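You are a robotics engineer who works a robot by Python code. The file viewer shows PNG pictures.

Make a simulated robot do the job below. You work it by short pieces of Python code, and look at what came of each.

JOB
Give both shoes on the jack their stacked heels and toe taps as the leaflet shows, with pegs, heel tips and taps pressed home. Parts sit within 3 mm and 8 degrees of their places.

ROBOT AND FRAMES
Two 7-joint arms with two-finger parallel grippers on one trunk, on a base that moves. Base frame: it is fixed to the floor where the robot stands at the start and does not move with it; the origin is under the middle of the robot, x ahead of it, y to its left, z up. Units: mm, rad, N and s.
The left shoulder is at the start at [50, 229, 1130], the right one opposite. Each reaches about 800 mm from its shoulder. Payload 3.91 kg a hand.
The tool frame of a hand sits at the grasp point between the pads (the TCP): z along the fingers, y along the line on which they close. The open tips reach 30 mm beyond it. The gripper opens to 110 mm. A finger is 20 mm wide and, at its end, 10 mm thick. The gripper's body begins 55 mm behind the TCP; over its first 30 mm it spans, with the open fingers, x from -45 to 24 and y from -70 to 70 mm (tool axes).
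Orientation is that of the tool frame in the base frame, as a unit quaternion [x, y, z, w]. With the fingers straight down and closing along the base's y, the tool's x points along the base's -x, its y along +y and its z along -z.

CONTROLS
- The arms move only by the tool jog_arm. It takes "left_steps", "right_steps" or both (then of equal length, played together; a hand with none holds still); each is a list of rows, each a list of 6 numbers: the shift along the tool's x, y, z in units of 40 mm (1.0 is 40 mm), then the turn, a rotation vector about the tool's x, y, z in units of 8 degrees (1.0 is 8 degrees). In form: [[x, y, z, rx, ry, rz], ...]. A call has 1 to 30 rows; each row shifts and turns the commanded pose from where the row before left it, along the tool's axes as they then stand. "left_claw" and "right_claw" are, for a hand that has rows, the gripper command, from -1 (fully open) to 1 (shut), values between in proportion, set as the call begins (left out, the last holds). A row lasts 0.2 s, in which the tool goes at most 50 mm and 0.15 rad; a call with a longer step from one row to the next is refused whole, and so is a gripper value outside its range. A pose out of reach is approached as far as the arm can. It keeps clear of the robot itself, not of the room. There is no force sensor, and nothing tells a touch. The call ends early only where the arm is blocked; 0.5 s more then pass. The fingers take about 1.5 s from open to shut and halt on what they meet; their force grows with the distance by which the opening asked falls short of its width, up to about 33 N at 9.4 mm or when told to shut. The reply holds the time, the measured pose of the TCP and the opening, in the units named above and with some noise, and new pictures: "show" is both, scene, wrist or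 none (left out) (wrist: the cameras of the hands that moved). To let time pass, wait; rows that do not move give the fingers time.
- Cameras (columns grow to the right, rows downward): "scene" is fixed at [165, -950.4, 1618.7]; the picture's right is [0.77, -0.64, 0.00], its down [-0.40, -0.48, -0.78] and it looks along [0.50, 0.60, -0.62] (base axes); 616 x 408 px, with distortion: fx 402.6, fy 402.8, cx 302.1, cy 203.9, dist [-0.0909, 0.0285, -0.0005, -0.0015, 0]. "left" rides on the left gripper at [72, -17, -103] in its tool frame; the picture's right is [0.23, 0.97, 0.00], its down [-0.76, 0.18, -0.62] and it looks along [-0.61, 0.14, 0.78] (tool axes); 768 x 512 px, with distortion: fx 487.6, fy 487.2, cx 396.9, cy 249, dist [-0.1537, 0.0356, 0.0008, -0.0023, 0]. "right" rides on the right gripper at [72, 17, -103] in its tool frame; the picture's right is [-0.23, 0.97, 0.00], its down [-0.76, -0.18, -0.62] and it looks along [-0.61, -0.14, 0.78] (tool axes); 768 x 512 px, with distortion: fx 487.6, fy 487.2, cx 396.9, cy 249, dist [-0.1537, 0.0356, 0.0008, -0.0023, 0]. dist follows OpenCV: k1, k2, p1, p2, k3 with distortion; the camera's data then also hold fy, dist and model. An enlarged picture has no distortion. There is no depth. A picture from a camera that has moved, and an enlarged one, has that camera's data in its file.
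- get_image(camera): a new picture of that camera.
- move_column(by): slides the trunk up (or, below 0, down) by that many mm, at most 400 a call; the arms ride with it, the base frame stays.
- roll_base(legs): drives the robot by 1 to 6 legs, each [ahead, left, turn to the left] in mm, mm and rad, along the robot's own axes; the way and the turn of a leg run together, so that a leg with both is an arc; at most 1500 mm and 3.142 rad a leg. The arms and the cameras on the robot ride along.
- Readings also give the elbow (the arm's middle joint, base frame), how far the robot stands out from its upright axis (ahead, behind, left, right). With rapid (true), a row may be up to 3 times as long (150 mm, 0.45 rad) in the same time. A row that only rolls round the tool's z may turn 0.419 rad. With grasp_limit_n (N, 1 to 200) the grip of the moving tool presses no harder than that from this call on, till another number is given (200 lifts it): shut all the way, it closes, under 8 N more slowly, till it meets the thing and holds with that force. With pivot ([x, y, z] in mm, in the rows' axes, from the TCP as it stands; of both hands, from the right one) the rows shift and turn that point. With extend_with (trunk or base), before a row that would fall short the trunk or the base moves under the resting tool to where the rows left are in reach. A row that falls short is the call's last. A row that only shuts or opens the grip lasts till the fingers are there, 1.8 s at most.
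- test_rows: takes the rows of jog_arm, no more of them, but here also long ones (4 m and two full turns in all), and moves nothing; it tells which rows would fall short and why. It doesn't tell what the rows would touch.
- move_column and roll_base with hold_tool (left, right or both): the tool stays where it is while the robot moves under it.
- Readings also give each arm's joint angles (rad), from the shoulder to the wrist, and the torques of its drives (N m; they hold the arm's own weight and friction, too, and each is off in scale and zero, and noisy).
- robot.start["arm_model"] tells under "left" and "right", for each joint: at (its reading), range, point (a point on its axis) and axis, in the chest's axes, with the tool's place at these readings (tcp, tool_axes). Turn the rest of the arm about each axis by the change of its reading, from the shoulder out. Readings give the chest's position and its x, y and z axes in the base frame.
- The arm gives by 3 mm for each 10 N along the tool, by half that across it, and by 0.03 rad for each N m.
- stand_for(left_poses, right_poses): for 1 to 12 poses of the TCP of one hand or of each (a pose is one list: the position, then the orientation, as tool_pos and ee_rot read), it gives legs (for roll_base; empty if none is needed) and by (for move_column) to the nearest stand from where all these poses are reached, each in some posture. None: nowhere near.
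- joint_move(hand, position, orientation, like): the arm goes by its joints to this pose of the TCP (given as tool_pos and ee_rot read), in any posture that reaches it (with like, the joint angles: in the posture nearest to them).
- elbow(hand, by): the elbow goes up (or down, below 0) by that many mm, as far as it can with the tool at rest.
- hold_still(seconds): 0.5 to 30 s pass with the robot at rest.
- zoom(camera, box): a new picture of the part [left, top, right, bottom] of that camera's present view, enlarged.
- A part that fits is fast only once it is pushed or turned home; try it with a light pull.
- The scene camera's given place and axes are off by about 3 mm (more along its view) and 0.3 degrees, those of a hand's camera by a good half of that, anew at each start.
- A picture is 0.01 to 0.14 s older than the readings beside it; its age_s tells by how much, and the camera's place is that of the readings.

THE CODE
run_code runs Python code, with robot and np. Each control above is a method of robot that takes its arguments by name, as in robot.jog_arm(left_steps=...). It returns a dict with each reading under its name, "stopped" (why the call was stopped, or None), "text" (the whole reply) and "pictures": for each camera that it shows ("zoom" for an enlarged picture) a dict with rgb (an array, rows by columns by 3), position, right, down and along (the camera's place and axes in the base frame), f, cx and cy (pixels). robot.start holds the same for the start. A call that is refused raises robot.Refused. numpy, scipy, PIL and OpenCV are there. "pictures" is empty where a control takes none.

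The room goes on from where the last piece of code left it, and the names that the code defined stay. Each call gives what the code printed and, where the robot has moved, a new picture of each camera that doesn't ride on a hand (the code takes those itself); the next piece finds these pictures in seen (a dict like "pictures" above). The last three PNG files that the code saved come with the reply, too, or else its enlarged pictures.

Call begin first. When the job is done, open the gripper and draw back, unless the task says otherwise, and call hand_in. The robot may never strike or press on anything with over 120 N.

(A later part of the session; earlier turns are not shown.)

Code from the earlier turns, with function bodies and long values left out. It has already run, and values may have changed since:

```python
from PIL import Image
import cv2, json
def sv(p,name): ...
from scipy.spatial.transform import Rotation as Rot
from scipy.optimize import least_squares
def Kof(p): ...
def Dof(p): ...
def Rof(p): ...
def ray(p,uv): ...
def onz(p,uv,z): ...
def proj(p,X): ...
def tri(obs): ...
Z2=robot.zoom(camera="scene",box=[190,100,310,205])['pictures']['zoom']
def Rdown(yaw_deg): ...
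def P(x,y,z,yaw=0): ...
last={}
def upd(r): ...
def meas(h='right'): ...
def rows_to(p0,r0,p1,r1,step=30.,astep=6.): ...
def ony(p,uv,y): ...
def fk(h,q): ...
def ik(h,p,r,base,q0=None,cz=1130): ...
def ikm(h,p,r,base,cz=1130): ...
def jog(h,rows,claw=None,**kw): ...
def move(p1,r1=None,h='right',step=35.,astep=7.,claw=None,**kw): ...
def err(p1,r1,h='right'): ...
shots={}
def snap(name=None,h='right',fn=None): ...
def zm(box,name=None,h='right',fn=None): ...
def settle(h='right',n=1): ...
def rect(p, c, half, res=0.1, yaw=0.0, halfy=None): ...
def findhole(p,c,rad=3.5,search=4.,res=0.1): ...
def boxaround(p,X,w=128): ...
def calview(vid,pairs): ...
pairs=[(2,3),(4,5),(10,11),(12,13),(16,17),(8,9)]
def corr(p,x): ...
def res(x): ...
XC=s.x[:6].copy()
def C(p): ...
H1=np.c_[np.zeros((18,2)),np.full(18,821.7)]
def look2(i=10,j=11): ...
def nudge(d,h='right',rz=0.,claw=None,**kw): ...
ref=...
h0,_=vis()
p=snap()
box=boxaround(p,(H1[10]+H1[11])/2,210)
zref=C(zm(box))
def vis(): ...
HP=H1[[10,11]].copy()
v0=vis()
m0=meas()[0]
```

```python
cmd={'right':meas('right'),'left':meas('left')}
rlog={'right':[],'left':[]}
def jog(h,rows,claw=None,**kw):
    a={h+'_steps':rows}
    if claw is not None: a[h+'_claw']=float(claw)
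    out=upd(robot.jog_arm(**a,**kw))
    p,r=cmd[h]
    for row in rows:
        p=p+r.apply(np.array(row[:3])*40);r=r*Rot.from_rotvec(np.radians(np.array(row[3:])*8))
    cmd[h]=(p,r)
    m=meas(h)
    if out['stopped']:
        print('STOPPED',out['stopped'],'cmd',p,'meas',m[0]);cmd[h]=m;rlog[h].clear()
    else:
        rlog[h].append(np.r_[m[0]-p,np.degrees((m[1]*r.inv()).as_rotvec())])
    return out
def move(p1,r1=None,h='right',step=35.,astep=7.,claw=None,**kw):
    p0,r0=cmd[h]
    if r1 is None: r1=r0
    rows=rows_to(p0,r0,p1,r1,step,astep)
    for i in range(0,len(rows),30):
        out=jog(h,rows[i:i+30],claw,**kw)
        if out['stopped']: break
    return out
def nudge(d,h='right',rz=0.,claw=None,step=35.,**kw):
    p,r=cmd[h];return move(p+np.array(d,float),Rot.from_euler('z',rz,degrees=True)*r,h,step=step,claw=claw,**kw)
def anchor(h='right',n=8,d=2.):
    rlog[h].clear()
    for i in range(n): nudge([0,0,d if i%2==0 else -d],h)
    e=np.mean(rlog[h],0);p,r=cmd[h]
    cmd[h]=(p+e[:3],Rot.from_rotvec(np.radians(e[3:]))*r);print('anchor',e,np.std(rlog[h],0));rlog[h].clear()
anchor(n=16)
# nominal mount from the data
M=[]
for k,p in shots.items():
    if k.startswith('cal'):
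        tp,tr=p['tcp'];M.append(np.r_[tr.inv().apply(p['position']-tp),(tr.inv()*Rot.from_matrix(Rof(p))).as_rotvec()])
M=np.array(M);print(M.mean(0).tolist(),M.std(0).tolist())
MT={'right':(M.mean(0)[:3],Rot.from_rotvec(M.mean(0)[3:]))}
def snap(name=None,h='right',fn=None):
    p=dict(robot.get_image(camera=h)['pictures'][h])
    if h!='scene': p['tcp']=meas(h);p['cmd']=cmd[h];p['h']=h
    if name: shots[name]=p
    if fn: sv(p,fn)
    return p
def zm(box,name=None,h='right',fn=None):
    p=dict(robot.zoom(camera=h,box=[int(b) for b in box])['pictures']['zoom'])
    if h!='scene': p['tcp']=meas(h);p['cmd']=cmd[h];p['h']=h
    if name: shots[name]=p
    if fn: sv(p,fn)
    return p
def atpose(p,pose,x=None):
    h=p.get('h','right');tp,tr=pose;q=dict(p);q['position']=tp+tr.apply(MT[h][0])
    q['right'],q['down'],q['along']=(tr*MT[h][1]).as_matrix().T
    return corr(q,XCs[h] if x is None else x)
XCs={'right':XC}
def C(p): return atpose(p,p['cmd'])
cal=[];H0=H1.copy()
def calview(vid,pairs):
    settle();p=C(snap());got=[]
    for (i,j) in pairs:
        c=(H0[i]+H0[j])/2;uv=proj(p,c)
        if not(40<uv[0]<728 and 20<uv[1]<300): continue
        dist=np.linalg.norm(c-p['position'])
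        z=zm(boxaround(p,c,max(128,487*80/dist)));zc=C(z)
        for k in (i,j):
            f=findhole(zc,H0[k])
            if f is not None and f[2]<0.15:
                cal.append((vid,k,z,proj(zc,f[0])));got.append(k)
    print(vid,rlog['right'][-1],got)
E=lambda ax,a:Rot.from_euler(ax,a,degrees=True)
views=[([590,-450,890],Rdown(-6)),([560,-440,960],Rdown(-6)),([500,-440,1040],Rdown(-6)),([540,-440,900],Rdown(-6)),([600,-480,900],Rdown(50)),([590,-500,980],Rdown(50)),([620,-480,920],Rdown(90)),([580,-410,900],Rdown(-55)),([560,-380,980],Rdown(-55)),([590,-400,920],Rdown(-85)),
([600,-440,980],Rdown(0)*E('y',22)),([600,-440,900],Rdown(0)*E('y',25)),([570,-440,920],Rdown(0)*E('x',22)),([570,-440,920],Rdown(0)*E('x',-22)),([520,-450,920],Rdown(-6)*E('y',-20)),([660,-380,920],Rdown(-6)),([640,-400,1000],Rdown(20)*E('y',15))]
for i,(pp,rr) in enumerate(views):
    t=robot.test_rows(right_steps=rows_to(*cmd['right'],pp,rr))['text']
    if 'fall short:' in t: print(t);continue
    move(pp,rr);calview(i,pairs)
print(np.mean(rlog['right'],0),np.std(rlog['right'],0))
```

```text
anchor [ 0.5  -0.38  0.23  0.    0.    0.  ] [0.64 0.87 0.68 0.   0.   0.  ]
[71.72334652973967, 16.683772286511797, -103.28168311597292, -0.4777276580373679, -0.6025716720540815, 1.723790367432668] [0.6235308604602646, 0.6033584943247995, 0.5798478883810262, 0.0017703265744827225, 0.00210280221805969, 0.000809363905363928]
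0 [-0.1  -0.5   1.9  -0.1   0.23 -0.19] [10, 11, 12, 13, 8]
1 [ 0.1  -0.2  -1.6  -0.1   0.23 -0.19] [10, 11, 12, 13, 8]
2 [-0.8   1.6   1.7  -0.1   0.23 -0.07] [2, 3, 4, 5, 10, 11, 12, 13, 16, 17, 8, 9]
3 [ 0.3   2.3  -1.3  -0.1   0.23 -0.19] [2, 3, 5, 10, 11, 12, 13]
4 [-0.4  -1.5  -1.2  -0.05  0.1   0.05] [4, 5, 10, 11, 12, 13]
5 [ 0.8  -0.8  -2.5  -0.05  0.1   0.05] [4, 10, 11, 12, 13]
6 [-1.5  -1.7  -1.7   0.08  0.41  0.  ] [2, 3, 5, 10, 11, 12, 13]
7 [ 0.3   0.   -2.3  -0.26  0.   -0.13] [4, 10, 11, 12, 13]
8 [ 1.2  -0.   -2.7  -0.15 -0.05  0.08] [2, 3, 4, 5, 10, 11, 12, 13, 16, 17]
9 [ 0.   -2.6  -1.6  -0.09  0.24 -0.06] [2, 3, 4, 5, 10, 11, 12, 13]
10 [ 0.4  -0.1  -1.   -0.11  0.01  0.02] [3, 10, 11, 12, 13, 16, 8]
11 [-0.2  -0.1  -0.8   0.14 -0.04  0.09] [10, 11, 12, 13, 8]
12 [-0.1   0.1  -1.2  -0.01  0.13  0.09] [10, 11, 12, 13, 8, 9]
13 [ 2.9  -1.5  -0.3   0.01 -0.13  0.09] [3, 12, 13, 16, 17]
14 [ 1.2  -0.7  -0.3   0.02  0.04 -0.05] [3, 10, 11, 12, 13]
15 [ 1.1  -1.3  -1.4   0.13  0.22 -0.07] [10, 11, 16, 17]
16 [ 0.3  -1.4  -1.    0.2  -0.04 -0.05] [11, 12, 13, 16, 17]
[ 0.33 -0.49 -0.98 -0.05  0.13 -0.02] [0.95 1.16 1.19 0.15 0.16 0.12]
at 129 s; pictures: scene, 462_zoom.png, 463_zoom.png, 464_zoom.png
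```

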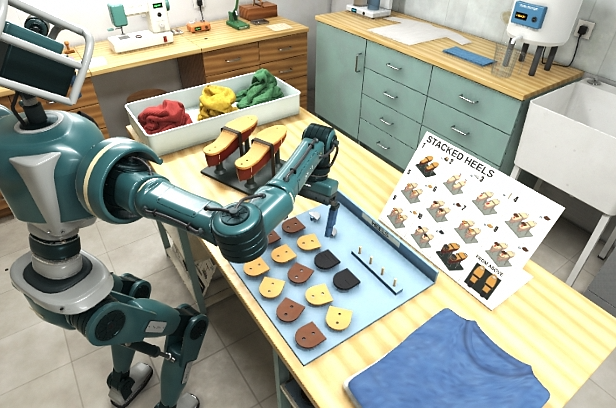

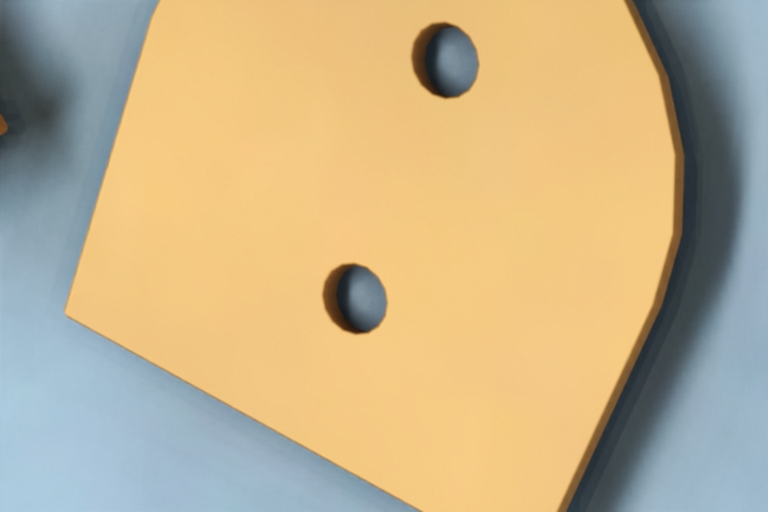

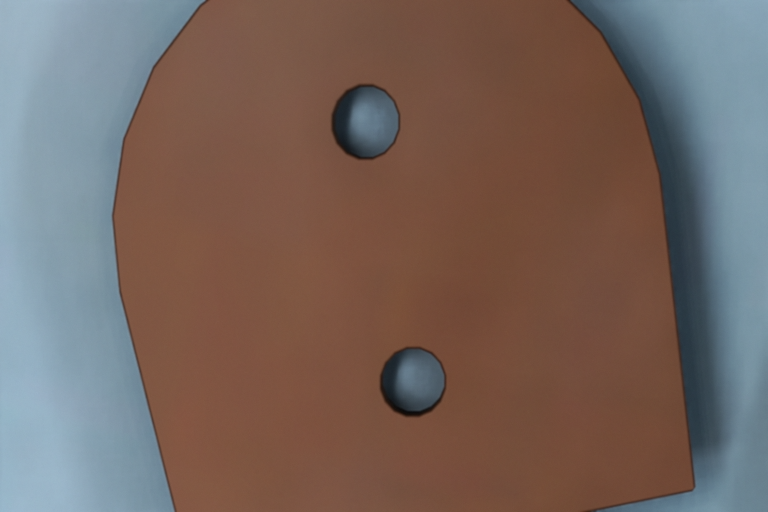

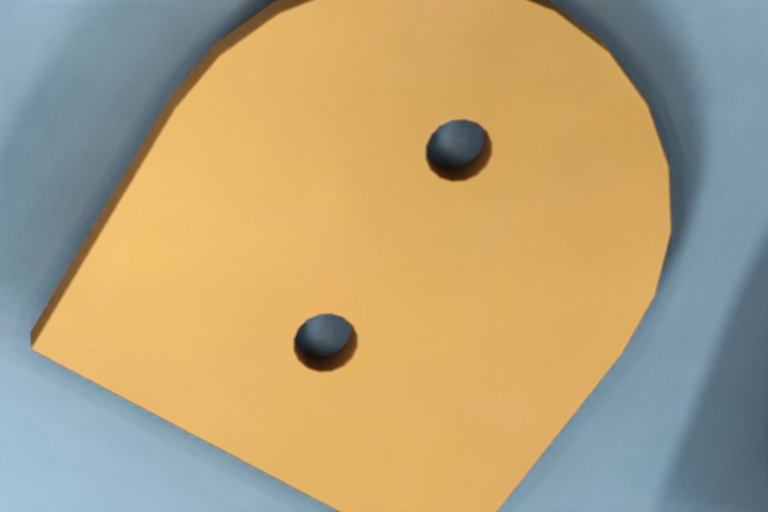

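```python
ids=sorted({c[1] for c in cal})
def blend(a,b,w):
    return a[0]*(1-w)+b[0]*w, Rot.from_rotvec((b[1]*a[1].inv()).as_rotvec()*w)*a[1]
for w in (1,0.3,0):
    poses=[blend(c[2]['cmd'],c[2]['tcp'],w) for c in cal]
    def res(x):
        out=[]
        for (vid,k,z,uv),ps in zip(cal,poses):
            q=atpose(z,ps,x);j=ids.index(k);X=np.r_[x[7+2*j:9+2*j],x[6]]
            out+=list((proj(q,X)-uv)/z['f']*np.linalg.norm(X-q['position']))
        return np.array(out)
    x0=np.r_[XC,821.7,H0[ids,:2].ravel()]
    s=least_squares(res,x0);print(w,s.x[:7],np.sqrt(np.mean(s.fun**2)))
    HH=s.x[7:].reshape(-1,2);print(np.linalg.norm(HH[::2]-HH[1::2],axis=1))
e=s.fun.reshape(-1,2)
for v in sorted({c[0] for c in cal}):
    m=[i for i,c in enumerate(cal) if c[0]==v];print(v,len(m),e[m].mean(0),e[m].std(0))
```

```text
1 [  1.58  -0.37   3.75   0.01  -1.53   5.25 822.86] 0.6180293009298735
[26.3  25.76 25.78 25.94 25.94 25.84]
0.3 [  1.54   0.24   4.2    1.31   4.37  -6.83 824.03] 0.5126655226536827
[25.74 25.93 25.22 25.87 25.89 25.76]
0 [  1.53   0.5    4.38   1.84   6.93 -12.02 824.54] 0.6820736097572382
[25.51 26.01 24.98 25.85 25.86 25.73]
0 5 [-0.68  0.73] [0.37 0.09]
1 5 [ 0.26 -1.2 ] [0.17 0.12]
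2 12 [-0.2   0.12] [0.36 0.21]
3 7 [ 0.94 -1.09] [0.16 0.16]
4 6 [-0.22  0.82] [0.22 0.12]
5 5 [-0.38 -0.04] [0.08 0.09]
6 7 [ 0.52 -0.79] [0.17 0.12]
7 5 [-0.53 -0.48] [0.05 0.12]
8 10 [ 0.45 -0.71] [0.53 0.24]
9 8 [-0.36  0.51] [0.24 0.17]
10 7 [-0.84  0.13] [0.21 0.33]
11 5 [-0.43 -0.74] [0.12 0.09]
12 6 [1.   0.78] [0.27 0.25]
13 5 [-0.37  1.05] [0.16 0.06]
14 5 [0.52 1.35] [0.05 0.18]
15 4 [-0.33 -0.26] [0.08 0.04]
16 5 [0.27 0.44] [0.12 0.11]
at 129 s; pictures: none, as the robot has not moved
```

```python
vids=sorted({c[0] for c in cal});nv=len(vids);nh=len(ids)
# normalised observations
obs=[(vids.index(v),ids.index(k),np.array([(uv[0]-z['cx'])/z['f'],(uv[1]-z['cy'])/z['f']])) for v,k,z,uv in cal]
vi=np.array([o[0] for o in obs]);hi=np.array([o[1] for o in obs]);on=np.array([o[2] for o in obs])
first=[next(c[2] for c in cal if c[0]==v) for v in vids]
def vpose(z):
    tp=(z['cmd'][0]+np.array([.33,-.49,-.98]))*0.5+z['tcp'][0]*0.5
    tr=Rot.from_matrix(Rof(z))*MT['right'][1].inv()
    return tp,tr
VP=[vpose(z) for z in first]
TP=np.array([v[0] for v in VP]);TR=Rot.concatenate([v[1] for v in VP])
print(np.array([np.degrees((v[1]*z['cmd'][1].inv()).as_rotvec()) for v,z in zip(VP,first)]))
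m0=np.array([72,17,-103.])
def res(x):
    mp=m0+x[:3];mr=MT['right'][1]*Rot.from_rotvec(x[3:6]/1000)
    Hx=np.c_[x[8:8+2*nh].reshape(-1,2),np.full(nh,x[6])]
    dv=x[8+2*nh:].reshape(-1,6)
    tr=Rot.from_rotvec(dv[:,3:]/1000)*TR;cp=TP+dv[:,:3]+tr.apply(mp);cr=tr*mr
    Xc=cr[vi].inv().apply(Hx[hi]-cp[vi])
    e=(Xc[:,:2]-on*Xc[:,2:])/0.04
    sp=(np.linalg.norm(Hx[::2]-Hx[1::2],axis=1)-x[7])/0.02
    return np.r_[e.ravel(),sp,(dv[:,:3]/0.6).ravel(),(dv[:,3:]/2).ravel(),x[:3]/2,x[3:6]/4]
x0=np.r_[np.zeros(6),822,26,H0[ids,:2].ravel(),np.zeros(6*nv)]
s=least_squares(res,x0,loss='soft_l1',f_scale=2.);print(s.x[:8],np.sqrt(np.mean(s.fun[:2*len(obs)]**2))*.04)
print(np.sqrt(np.diag(np.linalg.inv(s.jac.T@s.jac)))[:8])
print(s.x[8+2*nh:].reshape(-1,6).std(0))
print(s.fun[:2*len(obs)].reshape(-1,2).T*.04)
```

```text
[[-0.2   0.19 -0.08]
 [-0.16  0.14 -0.04]
 [-0.24  0.15  0.04]
 [-0.19  0.2  -0.06]
 [ 0.01  0.28  0.  ]
 [-0.11  0.26  0.01]
 [-0.13  0.48  0.04]
 [-0.19 -0.12  0.08]
 [-0.21 -0.09  0.  ]
 [-0.06  0.34 -0.14]
 [-0.17  0.04  0.19]
 [ 0.14 -0.02  0.06]
 [-0.08 -0.01  0.11]
 [ 0.06 -0.28 -0.13]
 [ 0.02 -0.04  0.03]
 [ 0.09  0.17 -0.08]
 [ 0.3  -0.1  -0.08]]
[ -2.6    0.31   2.02   0.2    3.13  -2.   823.76  25.96] 0.010739461638193271
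[0.41 0.35 0.85 0.64 1.34 1.68 0.73 0.07]
[0.35 0.36 0.52 0.72 0.69 0.88]
[[-0.    0.   -0.01  0.01 -0.    0.   -0.01  0.01  0.    0.   -0.01 -0.03  0.01  0.    0.02  0.01  0.02  0.01 -0.   -0.01 -0.01 -0.01 -0.01  0.02
  -0.02  0.   -0.    0.    0.    0.01 -0.    0.01  0.   -0.   -0.01 -0.   -0.    0.01 -0.01  0.   -0.01  0.01  0.    0.01 -0.    0.   -0.01  0.
  -0.   -0.    0.01 -0.01 -0.   -0.    0.01  0.01  0.    0.01 -0.   -0.02  0.   -0.   -0.01 -0.01  0.01 -0.    0.02  0.02 -0.01 -0.    0.01 -0.01
  -0.01 -0.    0.   -0.    0.01 -0.    0.    0.01 -0.01  0.   -0.01  0.    0.01  0.    0.01  0.   -0.   -0.    0.    0.   -0.    0.   -0.01 -0.
   0.01  0.   -0.    0.   -0.   -0.    0.   -0.01 -0.01  0.    0.01]
 [-0.   -0.01  0.    0.    0.   -0.01 -0.01  0.01  0.    0.01  0.03  0.05  0.   -0.01  0.    0.   -0.04 -0.04  0.02  0.02 -0.01 -0.01 -0.03  0.02
   0.01  0.   -0.   -0.01  0.   -0.   -0.01  0.01  0.   -0.    0.01 -0.01 -0.   -0.01  0.    0.02  0.    0.    0.    0.   -0.   -0.04  0.02 -0.
   0.    0.   -0.    0.   -0.01 -0.01  0.   -0.01  0.01  0.    0.01  0.01 -0.01 -0.01  0.   -0.01 -0.    0.    0.   -0.01  0.    0.01 -0.03  0.
  -0.    0.01  0.02 -0.01  0.01 -0.01  0.    0.   -0.    0.    0.01  0.   -0.01  0.   -0.01  0.    0.01 -0.   -0.    0.   -0.    0.    0.   -0.
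   0.01 -0.01 -0.    0.01  0.   -0.   -0.02 -0.01  0.03 -0.   -0.  ]]
at 129 s; pictures: none, as the robot has not moved
```

```python
MOUNT={'right':(m0+s.x[:3],MT['right'][1]*Rot.from_rotvec(s.x[3:6]/1000))}
ZL=s.x[6];H1[ids,:2]=s.x[8:8+2*nh].reshape(-1,2);H1[:,2]=ZL
p,r=cmd['right'];cmd['right']=(p+[.33,-.49,-.98],r)
def tpose(z):
    h=z.get('h','right')
    tr=Rot.from_matrix(Rof(z))*MT[h][1].inv()
    return 0.5*(z['cmd'][0]+z['tcp'][0]),tr
def atpose(z,pose):
    h=z.get('h','right');q=dict(z);q['position']=pose[0]+pose[1].apply(MOUNT[h][0]);q['right'],q['down'],q['along']=(pose[1]*MOUNT[h][1]).as_matrix().T;q['pose']=pose
    return q
def C(z): return atpose(z,tpose(z))
def T(z): return atpose(z,(np.zeros(3),Rot.identity()))   # camera in tool frame
def clawof(w): return float(np.clip(1-w/55,-1,1))
def grip(w,h='right',**kw):
    o=jog(h,[[0.]*6],clawof(w),**kw);o=jog(h,[[0.]*6]*2);return o[h+'_grip_width']
def draw(p,polys,fn,col=(255,0,0),im=None):
    im=np.ascontiguousarray(np.asarray(p['rgb']).astype(np.uint8).copy()) if im is None else im
    for pl in polys:
        uv=proj(p,pl).reshape(-1,2)
        if len(uv)==1: cv2.drawMarker(im,tuple(np.round(uv[0]).astype(int).tolist()),col,cv2.MARKER_CROSS,12,1)
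        else: cv2.polylines(im,[np.round(uv*16).astype(np.int32)],False,col,1,cv2.LINE_AA,4)
    if fn: Image.fromarray(im).save(fn)
    return im
def fingers(w):
    o=[]
    for sg in (-1,1):
        y=sg*w/2;o.append([[10,y,0],[10,y,30],[-10,y,30],[-10,y,0]]);o.append([[10,y,30],[10,y+sg*10,30],[10,y+sg*10,10]])
    return o
move([760,-302,900],Rdown(-6));w=grip(58);print(w)
z=zm([230,60,580,293]);draw(T(z),fingers(w),'a.png')
w=grip(20);print(w)
z=zm([300,100,492,228]);draw(T(z),fingers(w),'b.png')
w=grip(0);print(w)
z=zm([300,100,492,228]);draw(T(z),fingers(w),'c.png')
```

```text
58.6
20.3
0.0
at 136 s; pictures: scene, a.png, b.png, c.png
```

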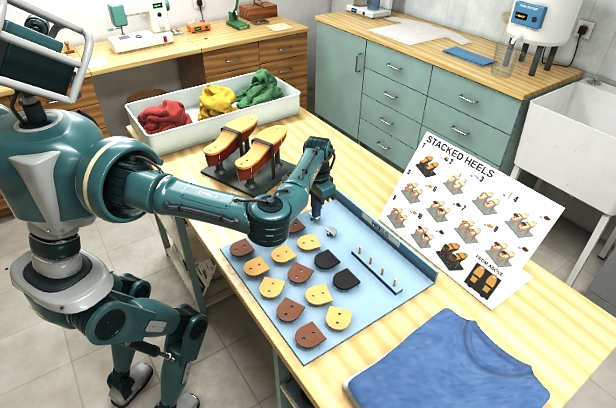

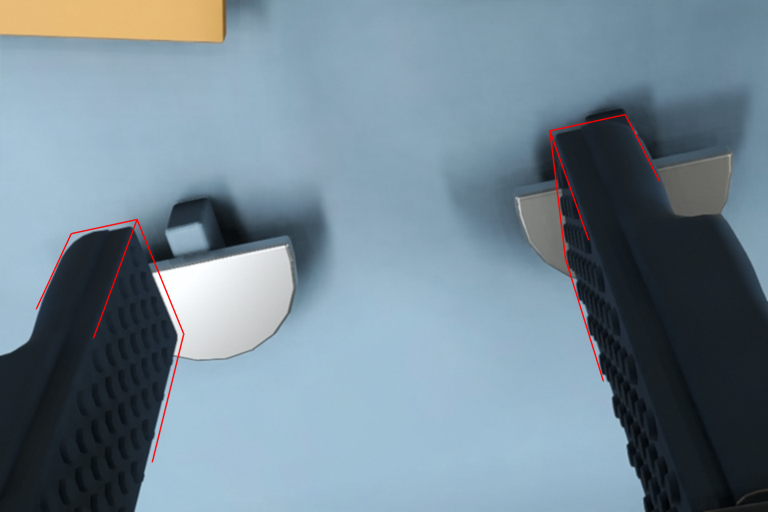

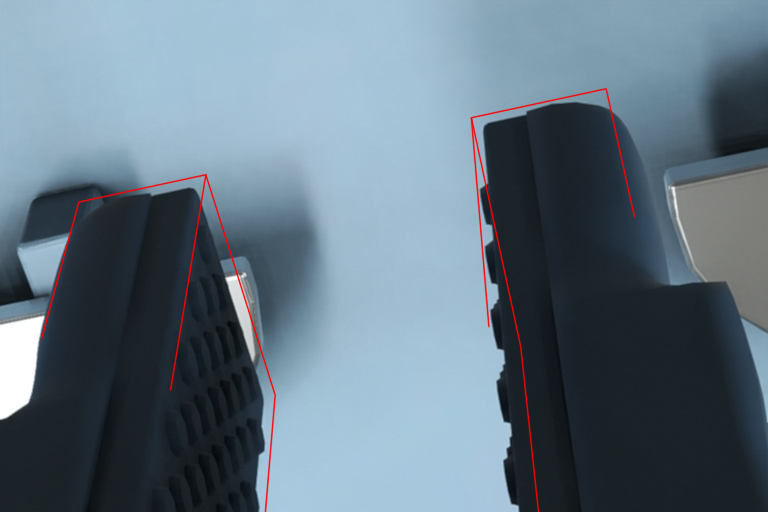

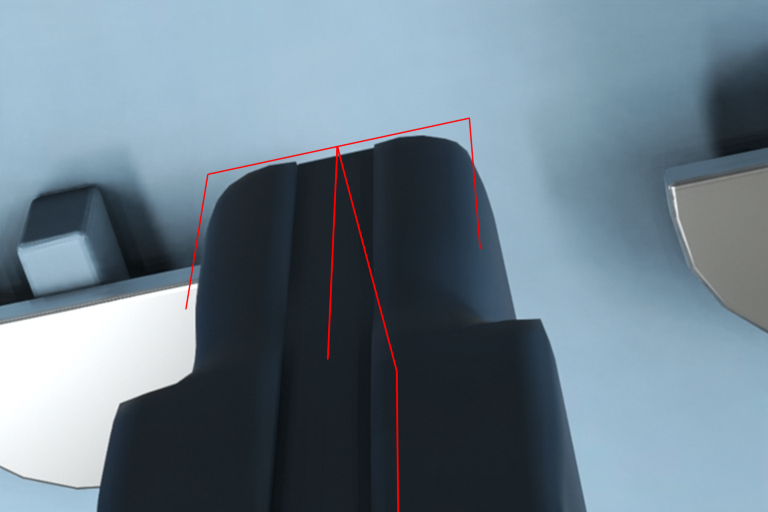

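```python
grip(110)
TA=[np.array([794,-261,826.]),np.array([785,-342,826.])]
move([775,-342,890],Rdown(-6));settle();p=C(snap('tapv0'));z=C(zm(boxaround(p,TA[1],170),'tap2a'));sv(z,'a.png')
move([785,-262,890],Rdown(-6));settle();p=C(snap('tapv1'));z=C(zm(boxaround(p,TA[0],170),'tap1a'));sv(z,'b.png')
rr=Rdown(-6)*E('y',-42);pp=[640,-325,900]
print(robot.test_rows(right_steps=rows_to(*cmd['right'],pp,rr))['text'])
move([700,-325,930],Rdown(-6)*E('y',-20));move(pp,rr);settle();p=C(snap('tapv2'));print(p['position'],proj(p,TA));z=C(zm(boxaround(p,TA[1],128),'tap2b'));sv(z,'c.png')
```

```text
every row is in reach
[ 521.98 -295.1   927.91] [[555.13 124.13]
 [415.14 151.36]]
at 144 s; pictures: scene, a.png, b.png, c.png
```

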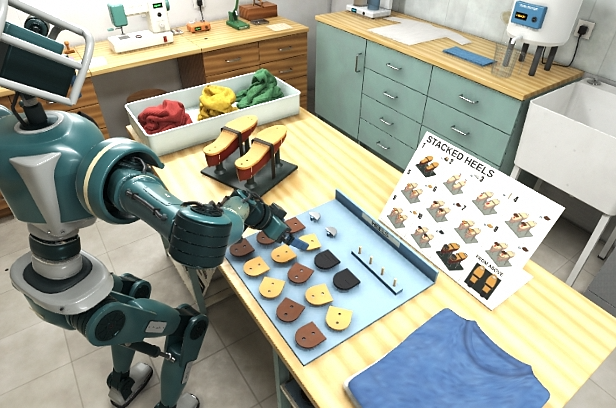

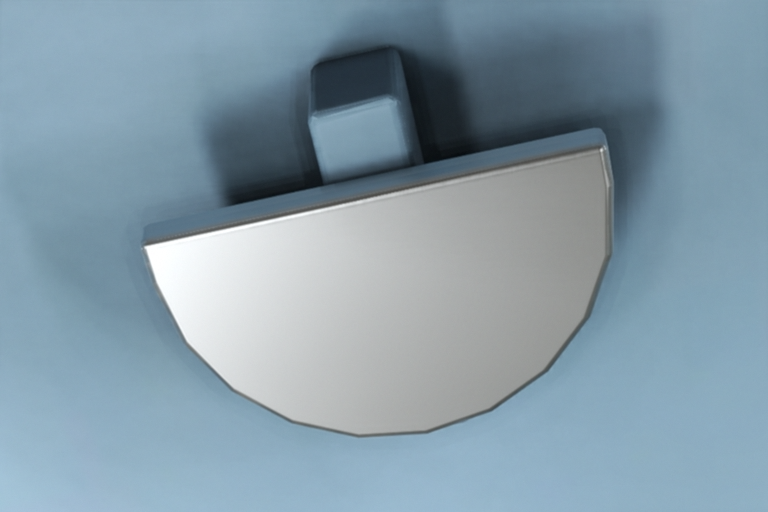

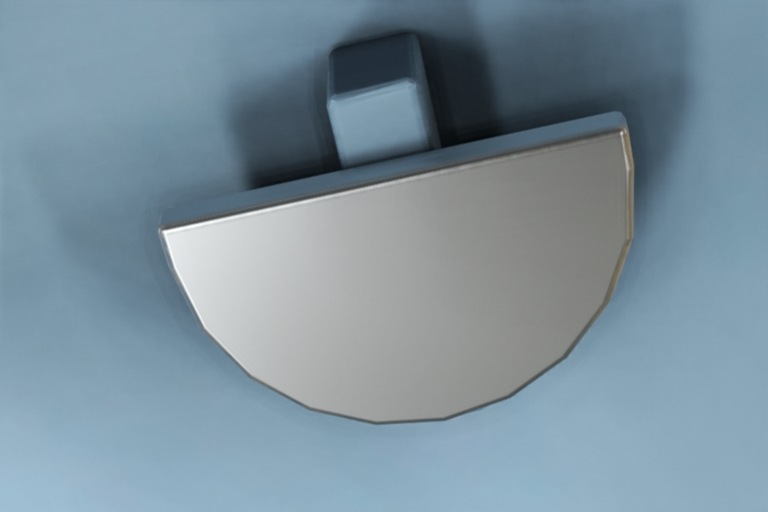

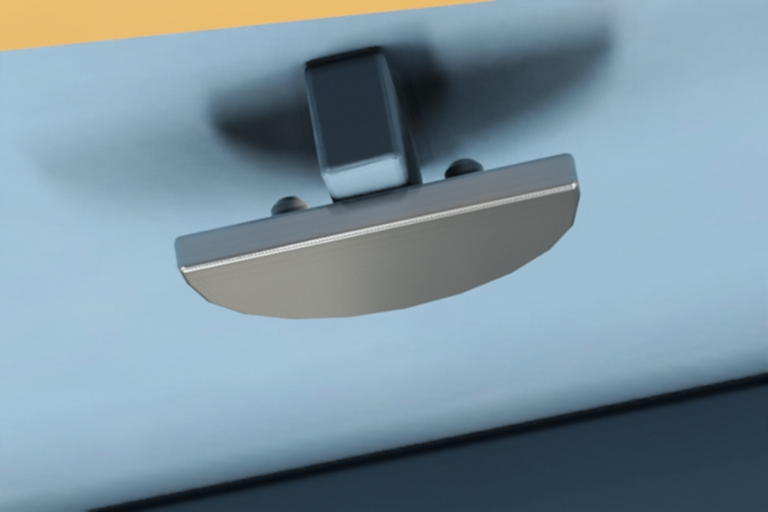

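```python
z=C(zm(boxaround(p,TA[0],128),'tap1b'))
def tryrows(pp,rr,h='right'):
    rows=rows_to(*cmd[h],pp,rr,60,12)
    t=robot.test_rows(**{h+'_steps':rows})['text']
    if 'every row' not in t: print(t)
    return 'every row' in t
move([680,-380,940],Rdown(20)*E('y',-30))
for k,(yaw,fn) in enumerate([(35,'a.png'),(70,'b.png')]):
    rr=Rdown(yaw)*E('y',-42);u=Rot.from_euler('z',yaw,degrees=True)
    pp=TA[1]+u.apply([-170,10,74])
    if tryrows(pp,rr):
        move(pp,rr);settle();p=C(snap());print(p['position'],proj(p,TA));z=C(zm(boxaround(p,TA[1],128),'tap2c%d'%k));sv(z,fn)
a,b=C(shots['tap2a']),C(shots['tap2b'])
print(tri([(a,(145,243)),(b,(182,270))]),tri([(a,(605,148)),(b,(577,186))]))
```

```text
[ 531.68 -484.87  928.2 ] [[500.22 173.65]
 [406.3  166.83]]
[ 659.73 -605.09  927.47] [[444.65 193.62]
 [405.65 166.88]]
(array([ 777.32, -360.74,  824.69]), [0.246817096339232, 0.24681709633930915]) (array([ 781.9 , -321.71,  824.49]), [0.30464852230783107, 0.304648522307867])
at 148 s; pictures: scene, a.png, b.png
```

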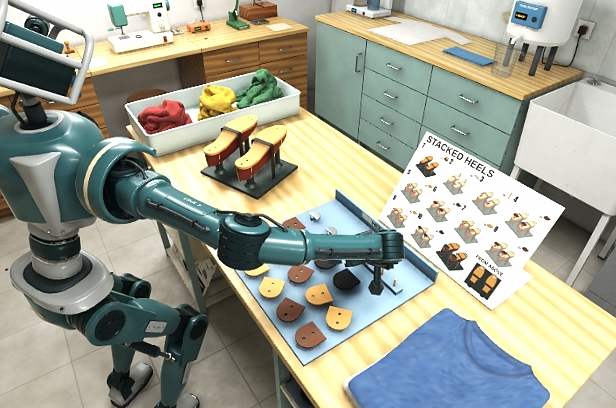

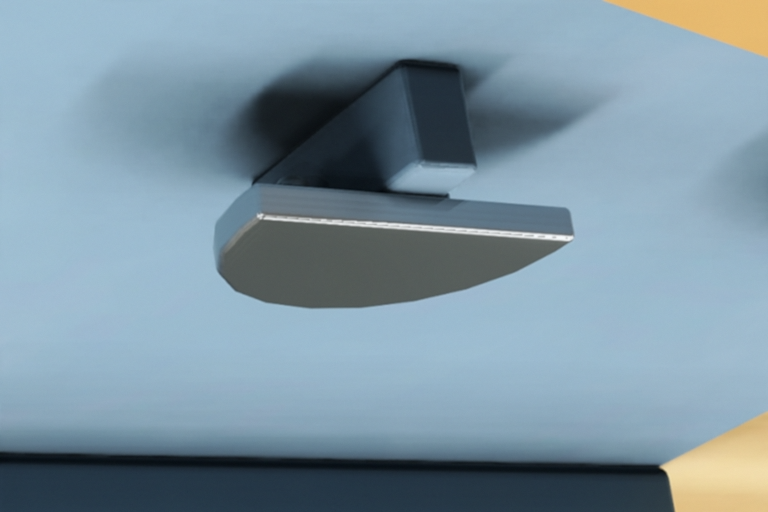

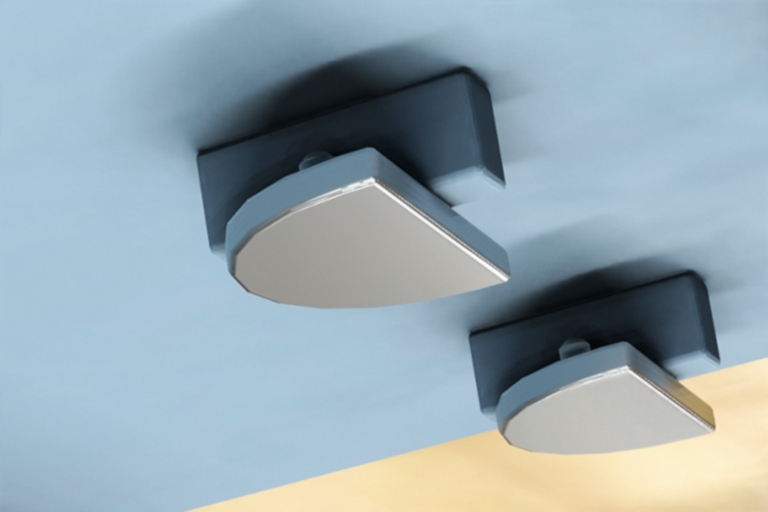

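```python
zt=824.6
c=C(shots['tap2c1']);d=C(shots['tap2c0'])
cA=onz(a,(145,243),zt);cB=onz(a,(605,148),zt);mid=(cA+cB)/2;ey=(cB-cA)/np.linalg.norm(cB-cA);ex=np.cross(ey,[0,0,1]);Rt=np.array([ex,ey,[0,0,1]])
print(mid,np.degrees(np.arctan2(ex[1],ex[0])),np.linalg.norm(cB-cA))
for uv in [(143,246),(158,288),(186,342),(233,389),(291,421),(358,436),(427,433),(493,410),(547,372),(588,317),(611,256),(613,187),(608,143)]: print(Rt@(onz(a,uv,zt)-mid))
def shiftcam(q,Xs,uvs):
    def f(t):
        qq=dict(q);qq['position']=q['position']+t
        return np.r_[((proj(qq,Xs)-np.array(uvs))).ravel(),t*1.0]
    s=least_squares(f,np.zeros(3));qq=dict(q);qq['position']=q['position']+s.x;print('shift',s.x,s.fun[:-3]);return qq
b2=shiftcam(b,[cA,cB],[(183,270),(576,186)]);c2=shiftcam(c,[cA,cB],[(374,181),(508,279)]);d2=shiftcam(d,[cA,cB],[(260,217),(572,238)])
X,e=tri([(b2,(290,201)),(c2,(316,156))]);print('prong',Rt@(X-mid),e)
X,e=tri([(b2,(176,238)),(c2,(372,147)),(d2,(254,184))]);print('bottom corner',Rt@(X-mid),e)
X,e=tri([(b2,(306,63)),(c2,(466,68)),(d2,(399,61))]);print('rail foot',Rt@(X-mid),e)
def crop(p,c,half,fn,k=6):
    im=Image.fromarray(np.asarray(p['rgb']).astype(np.uint8)).crop((c[0]-half,c[1]-half*2//3,c[0]+half,c[1]+half*2//3));im=im.resize((im.width*k,im.height*k),Image.BICUBIC);im.save(fn)
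crop(b,(290,205),45,'a.png',8);crop(c,(316,160),45,'b.png',8);crop(c,(575,350),45,'c.png',8)
```

```text
[ 779.58 -341.51  824.6 ] -6.557913631452711 39.26752192521798
[  0.23 -19.88   0.  ]
[  4.27 -19.71   0.  ]
[  9.79 -18.75   0.  ]
[ 15.19 -15.92   0.  ]
[ 19.47 -11.67   0.  ]
[22.28 -6.14  0.  ]
[23.32 -0.01  0.  ]
[22.27  6.22  0.  ]
[19.52 11.56  0.  ]
[14.96 15.92  0.  ]
[ 9.69 18.71  0.  ]
[ 3.53 19.78  0.  ]
[-0.38 19.94  0.  ]
shift [-0.35 -0.5   0.14] [-0.39 -0.72  0.33  0.72]
shift [ 1.39 -0.43 -0.13] [ 1.09 -0.92 -1.39  1.05]
shift [ 0.98 -0.92 -0.25] [ 0.45 -1.29 -0.62  1.39]
prong [ 9.65 -8.94 -8.67] [0.02876373644331469, 0.028763736443407496]
bottom corner [ -0.22 -19.84  -3.3 ] [0.08511728826141578, 0.08714026577759426, 0.09218784905912861]
rail foot [ -6.32  -3.82 -15.42] [0.10780929294405929, 0.11883144107504431, 0.16496557828099104]
at 148 s; pictures: a.png, b.png, c.png
```

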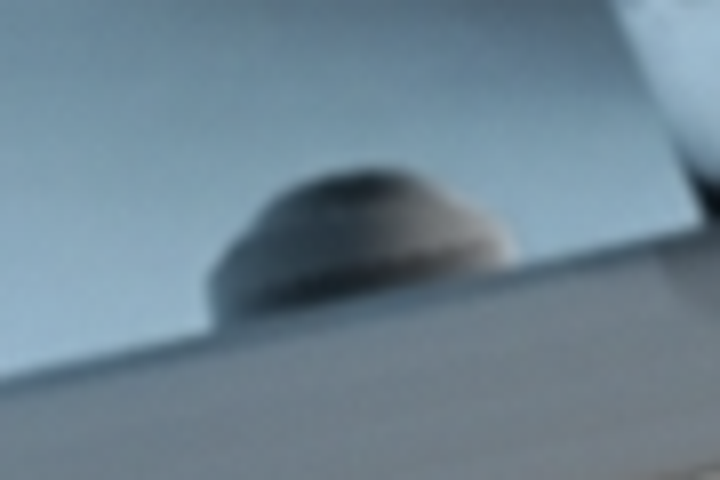

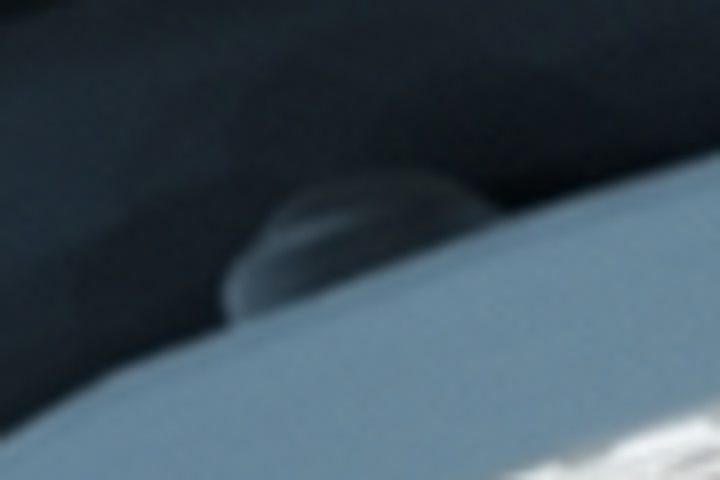

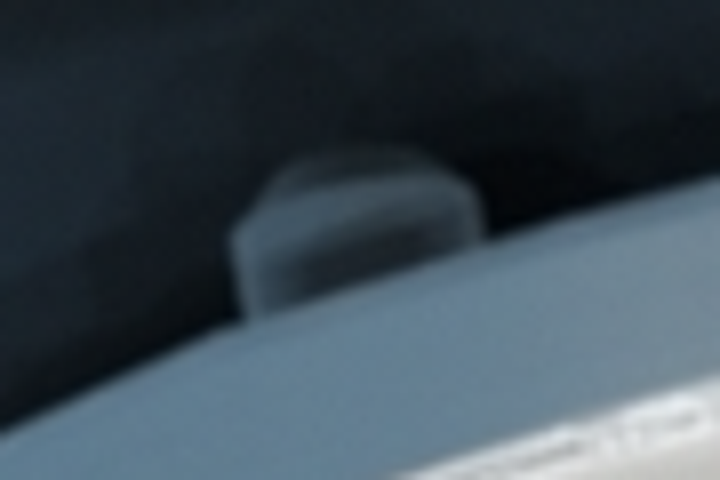

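```python
move([660,-400,1000],Rdown(30)*E('y',-15));move([650,-200,1060],Rdown(15))
pp=[660,0,1040]
if tryrows(pp,Rdown(15)): move(pp,Rdown(15));settle();snap('s1',fn='a.png');print(last['right_joint angles'],last['right_elbow'])
pp=[640,125,1040]
if tryrows(pp,Rdown(15)): move(pp,Rdown(15));settle();snap('s2',fn='b.png');print(last['right_joint angles'],last['right_elbow'])
pp=[770,60,1070];rr=Rdown(15)*E('y',-10)
if tryrows(pp,rr): move(pp,rr);settle();snap('s3',fn='c.png');print(last['right_joint angles'],last['right_elbow'])
print(rlog['right'][-4:])
```

```text
[1.667, 0.712, -1.382, 1.817, 1.707, -1.796, 1.218] [613.2, -290.4, 1156.4]
[1.696, 0.321, -1.428, 1.539, 1.688, -1.758, 1.33] [625.2, -169.5, 1172.2]
[1.735, 0.466, -1.422, 1.325, 1.513, -1.724, 0.948] [621.5, -214.3, 1180.7]
[array([-0.6 , -0.3 ,  0.4 , -0.13,  0.1 , -0.07]), array([-0.8 , -0.3 ,  0.6 , -0.01,  0.11, -0.07]), array([ 1.7 , -0.4 ,  1.7 , -0.11, -0.08, -0.48]), array([ 1.5 , -0.4 ,  1.5 , -0.11, -0.08, -0.48])]
at 157 s; pictures: scene, a.png, b.png, c.png
```

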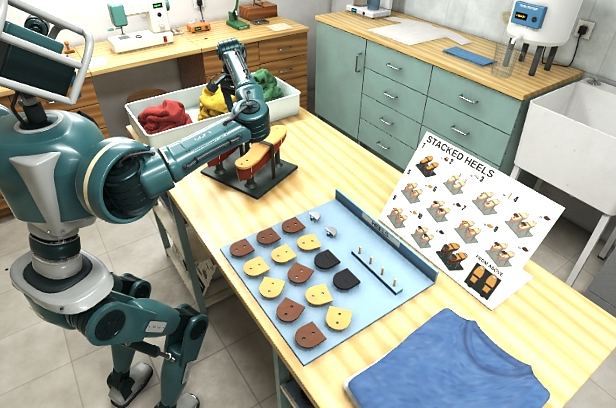

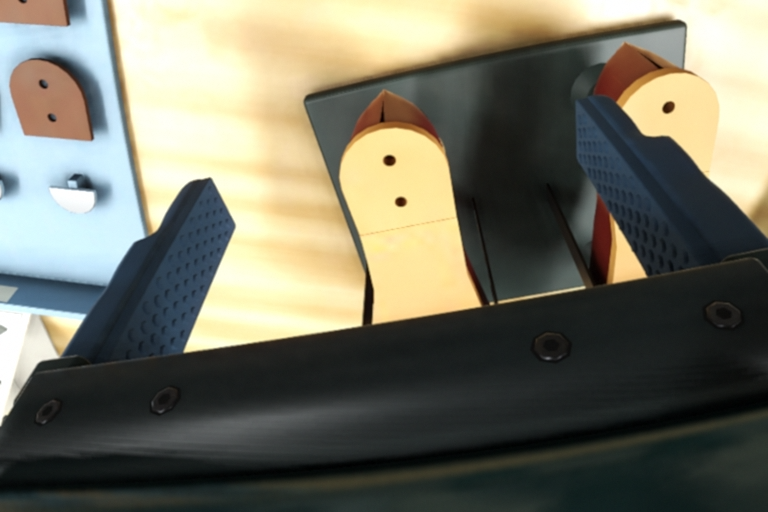

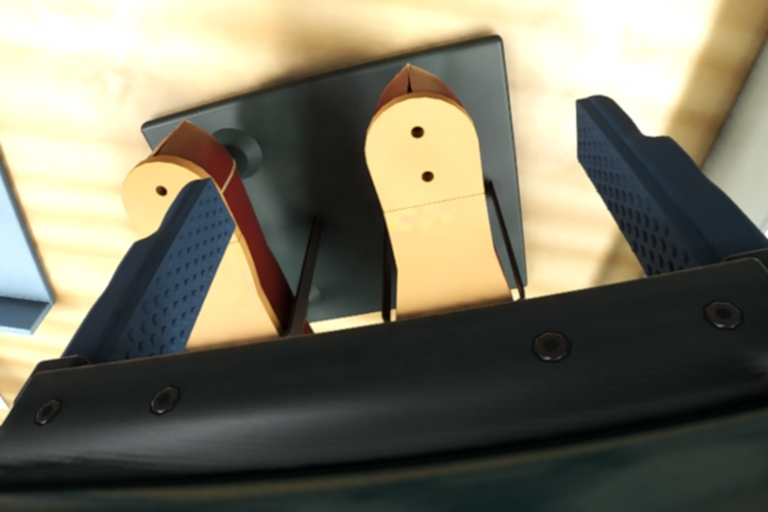

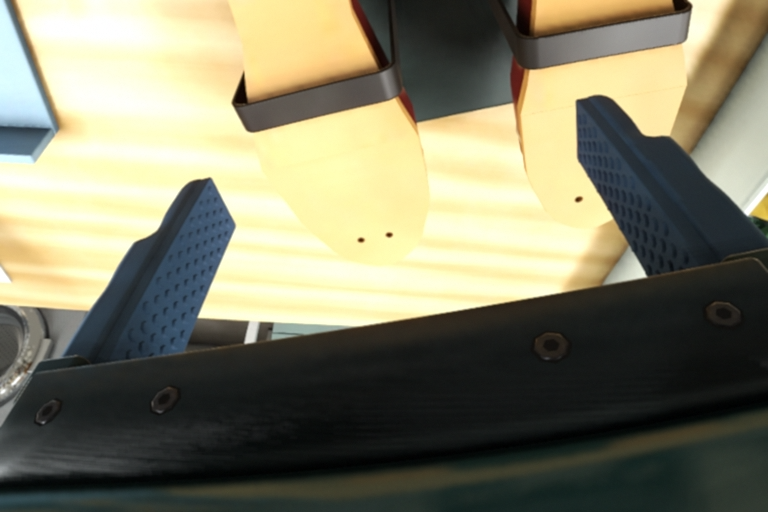

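```python
s1,s2,s3=C(shots['s1']),C(shots['s2']),C(shots['s3'])
print('R heel back',tri([(s1,(389,160)),(s2,(161,190))]),tri([(s1,(389,160)),(Z2,(277,251))]))
print('L heel back',tri([(s1,(669,107)),(s2,(417,131))]),tri([(s2,(417,131)),(Z2,(152,198))]))
print('R heel front',tri([(s1,(401,202)),(Z2,(298,237))]),'L',tri([(s2,(428,177)),(Z2,(173,186))]))
print('R toe',tri([(s3,(361,240)),(Z2,(431,117))]),tri([(s3,(389,235)),(Z2,(414,112))]))
print('L toe',tri([(s3,(578,199)),(Z2,(316,78))]))
print('strap',tri([(s3,(245,130)),(Z2,(402,178))]))
z=C(zm([311,195,439,280],'s3z'));sv(z,'a.png')
```

```text
R heel back (array([708.17,  -1.36, 917.68]), [0.1310101070268898, 0.13101010702679963]) (array([709.11,  -1.65, 919.29]), [1.735116875148979, 1.735116875149101])
L heel back (array([670.17, 137.44, 918.7 ]), [0.08092696617148858, 0.08092696617142449]) (array([671.96, 137.09, 919.92]), [2.0842988761690906, 2.084298876169122])
R heel front (array([734.78,   5.59, 918.71]), [1.6619994127033837, 1.6619994127032618]) L (array([697.65, 144.59, 918.97]), [1.4020193924644153, 1.402019392464418])
R toe (array([908.47,  47.4 , 952.53]), [2.0121385858434664, 2.012138585843414]) (array([903.01,  64.77, 952.8 ]), [1.4911987553038706, 1.4911987553037467])
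L toe (array([873.52, 177.12, 952.1 ]), [1.9692359125515448, 1.969235912551877])
strap (array([830.91, -11.57, 945.95]), [2.2871614453585667, 2.2871614453586324])
at 157 s; pictures: a.png
```

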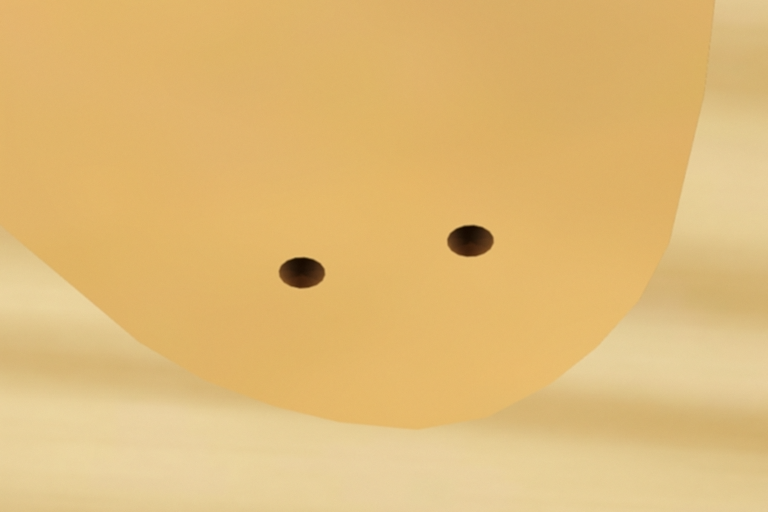

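```python
move([720,-300,1060],Rdown(0))
def goto_base(x,y,hd):
    bx,by,bh=last['robot x, y, heading']
    d=Rot.from_euler('z',-bh).apply([x-bx,y-by,0]);legs=[[float(d[0]),float(d[1]),0.]]
    if abs(np.radians(hd)-bh)>0.01: legs.append([0.,0.,float(np.radians(hd)-bh)])
    o=upd(robot.roll_base(legs=legs));print(o['stopped'],o['robot x, y, heading'],o['right_tool_pos'],o['left_tool_pos'])
    nx,ny,nh_=o['robot x, y, heading'];dR=Rot.from_euler('z',nh_-bh)
    for h in cmd:
        cmd[h]=(meas(h)[0],dR*cmd[h][1])
goto_base(240,170,25)
anchor(n=10)
for pp,rr in [([782,-342,850],Rdown(-6)),([906,56,985],Rdown(15)),([871,186,985],Rdown(15))]:
    print(ikm('right',pp,rr,(240,170,25)))
```

```text
None [240.2, 164.6, 0.435] [790.1, -89.0, 1059.9] [351.7, 645.8, 1130.0]
anchor [ 1.25  1.16  0.19 -0.01  0.34 -0.34] [0.65 0.91 0.6  0.   0.   0.  ]
(array([ 0.06,  0.92,  0.73,  1.22,  0.62, -1.91, -0.23]), np.float64(0.0019810871804165475))
(array([ 1.21,  0.73, -0.71,  1.17,  1.04, -2.  ,  0.38]), np.float64(0.003093896680483981))
(array([ 1.27,  0.48, -0.81,  1.17,  1.04, -2.  ,  0.64]), np.float64(0.002788569809613081))
at 168 s; pictures: scene
```

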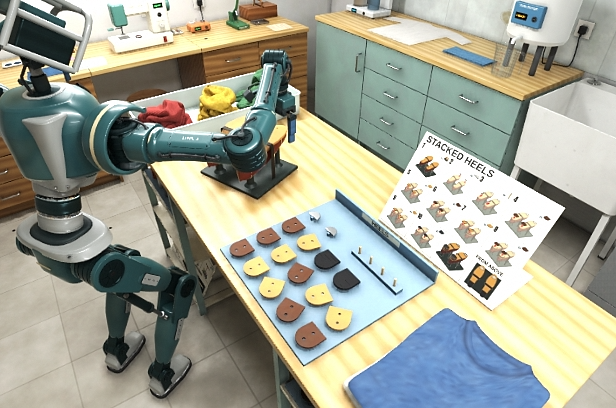

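```python
TOE={'R':np.array([[908.5,47.4,952],[903,64.8,952]]),'L':np.array([[873.5,177.1,952],[868.5,194.5,952]])}
def lookholes(Hs,rad,span=60,fn=None,search=4.):
    p=C(snap());c=Hs.mean(0);dist=np.linalg.norm(c-p['position'])
    z=C(zm(boxaround(p,c,max(128,487*span/dist))))
    if fn: sv(z,fn)
    fs=[findhole(z,hh,rad,search,res=0.05) for hh in Hs]
    if any(f is None for f in fs): return z,None
    return z,fs
def rep(z,fs,sp):
    hh=np.array([f[0] for f in fs]);d=hh[1]-hh[0];o=z['position'];k=sp/np.linalg.norm(d);h2=o+(hh-o)*k
    print('   holes',hh.round(2).tolist(),'r',[round(f[1],2) for f in fs],'sp',np.linalg.norm(d).round(3),'ang',np.degrees(np.arctan2(d[1],d[0])).round(2),'by spacing',h2.mean(0))
    return h2
R15=Rdown(15);u15=Rot.from_euler('z',15,degrees=True)
tv={}
for k in 'RL':
    c=TOE[k].mean(0);tv[k]=[]
    for off,rr in [([-45,0,70],R15),([0,0,55],R15)]:
        pp=c+u15.apply(off)
        if tryrows(pp,rr):
            move(pp,rr);settle();z,fs=lookholes(TOE[k],2.5,fn='a.png' if k=='R' else 'b.png');print(k,rlog['right'][-1],last['right_joint angles'])
            if fs: rep(z,fs,18.);tv[k].append((z,[proj(z,f[0]) for f in fs]))
    for j in range(2): print(tri([(z,uv[j]) for z,uv in tv[k]]))
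```

```text
R [ 1.72 -0.35 -1.    0.13 -0.1  -0.52] [1.566, 0.981, -1.333, 1.412, 1.532, -1.798, 0.604]
   holes [[906.03, 48.04, 952.0], [901.3, 65.46, 952.0]] r [np.float64(2.38), np.float64(2.37)] sp 18.054 ang 105.2 by spacing [903.33  56.71 952.51]
R [ 1.25  0.2  -2.4  -0.1  -0.13 -0.18] [1.583, 0.845, -1.36, 1.154, 1.487, -1.773, 0.475]
   holes [[906.38, 47.41, 952.0], [901.65, 64.84, 952.0]] r [np.float64(2.37), np.float64(2.37)] sp 18.053 ang 105.19 by spacing [903.81  56.12 952.46]
(array([906.3 ,  47.73, 951.86]), [0.34493735712916485, 0.34493735712927354])
(array([901.76,  65.2 , 951.47]), [0.349018166689125, 0.34901816668916946])
L [-1.13 -0.95 -0.4  -0.1  -0.13 -0.18] [1.566, 0.702, -1.314, 1.417, 1.525, -1.819, 0.881]
   holes [[871.76, 178.12, 952.0], [867.07, 195.46, 952.0]] r [np.float64(2.5), np.float64(2.51)] sp 17.959 ang 105.12 by spacing [869.68 186.82 951.61]
L [-0.1  -1.9  -0.7  -0.1  -0.13 -0.18] [1.559, 0.59, -1.332, 1.154, 1.464, -1.777, 0.724]
   holes [[871.27, 177.07, 952.0], [866.56, 194.56, 952.0]] r [np.float64(2.52), np.float64(2.52)] sp 18.115 ang 105.09 by spacing [868.47 185.8  952.98]
(array([869.32, 177.61, 955.83]), [0.4102952221904431, 0.4102952221906716])
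(array([865.  , 194.66, 955.33]), [0.3586042789960699, 0.35860427899598873])
at 174 s; pictures: scene, a.png, b.png
```

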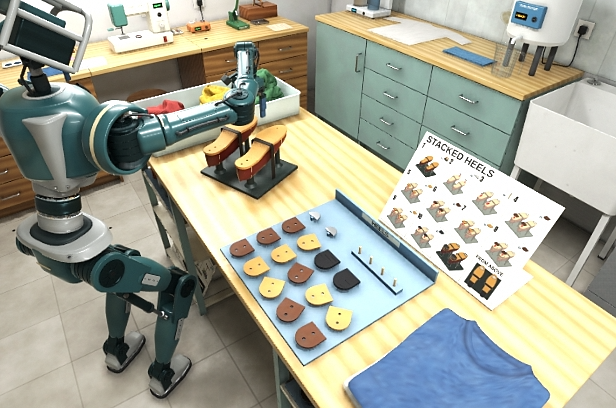

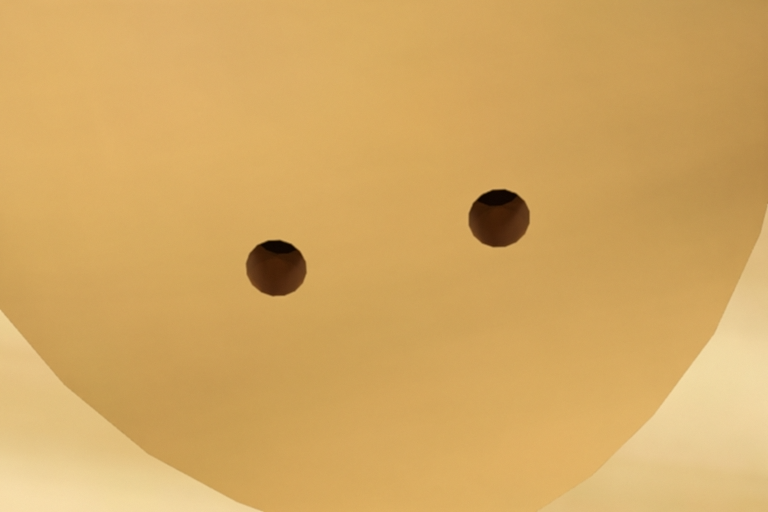

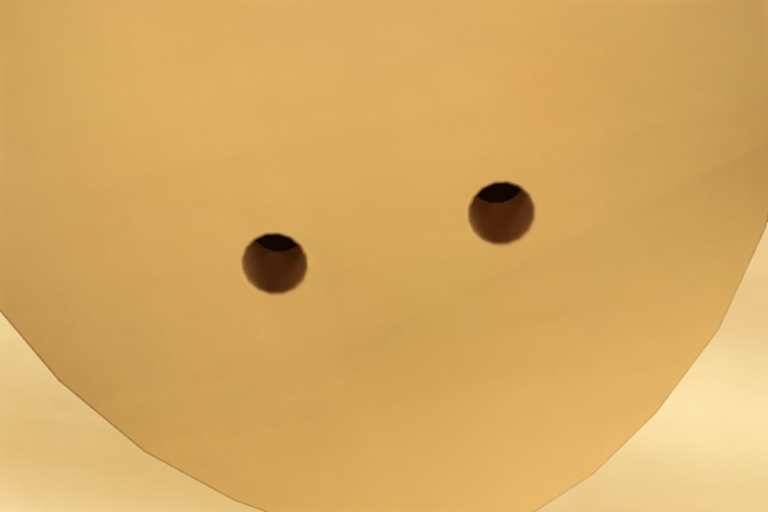

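```python
TOE['R']=np.array([903.6,56.4,952.3])+u15.apply([[0,-9,0],[0,9,0]]);TOE['L']=np.array([869.2,186.3,952.3])+u15.apply([[0,-9,0],[0,9,0]])
def Uz(y): return Rot.from_euler('z',y,degrees=True)
th=np.radians(np.linspace(-90,90,11))
TAPARC=np.c_[3.55+19.8*np.cos(th),19.8*np.sin(th),np.zeros(11)]
TAPC=np.array([[0,-19.63,0],[0,19.63,0.]])
def tapmodel(o,r):
    out=[np.r_[TAPC[:1],TAPARC,TAPC[1:],TAPC[:1]],np.array([[-.25,-19.85,0],[-.25,-19.85,-3.3],[-.25,19.85,-3.3],[-.25,19.85,0]])]
    return [o+r.apply(x) for x in out]
move([850,60,1050],R15);move([790,-200,1020],Rdown(0))
tp=np.array([779.6,-341.5,824.6]);ty=-6.56
move(tp+Uz(ty).apply([3,0,55]),Rdown(ty),claw=clawof(54));settle(n=3)
p=C(snap());z=C(zm(boxaround(p,tp+[8,0,0],230),'g'));draw(z,tapmodel(tp,Uz(ty)),'a.png');sv(z,'b.png');print(rlog['right'][-3:],last['right_grip_width'])
```

```text
[array([ 2.  ,  1.4 , -0.6 ,  0.  ,  0.11, -0.34]), array([ 1.02,  0.04, -0.4 , -0.23,  0.01, -0.21]), array([ 1.02,  0.34, -0.3 , -0.11,  0.01,  0.02])] 53.9
at 180 s; pictures: scene, a.png, b.png
```

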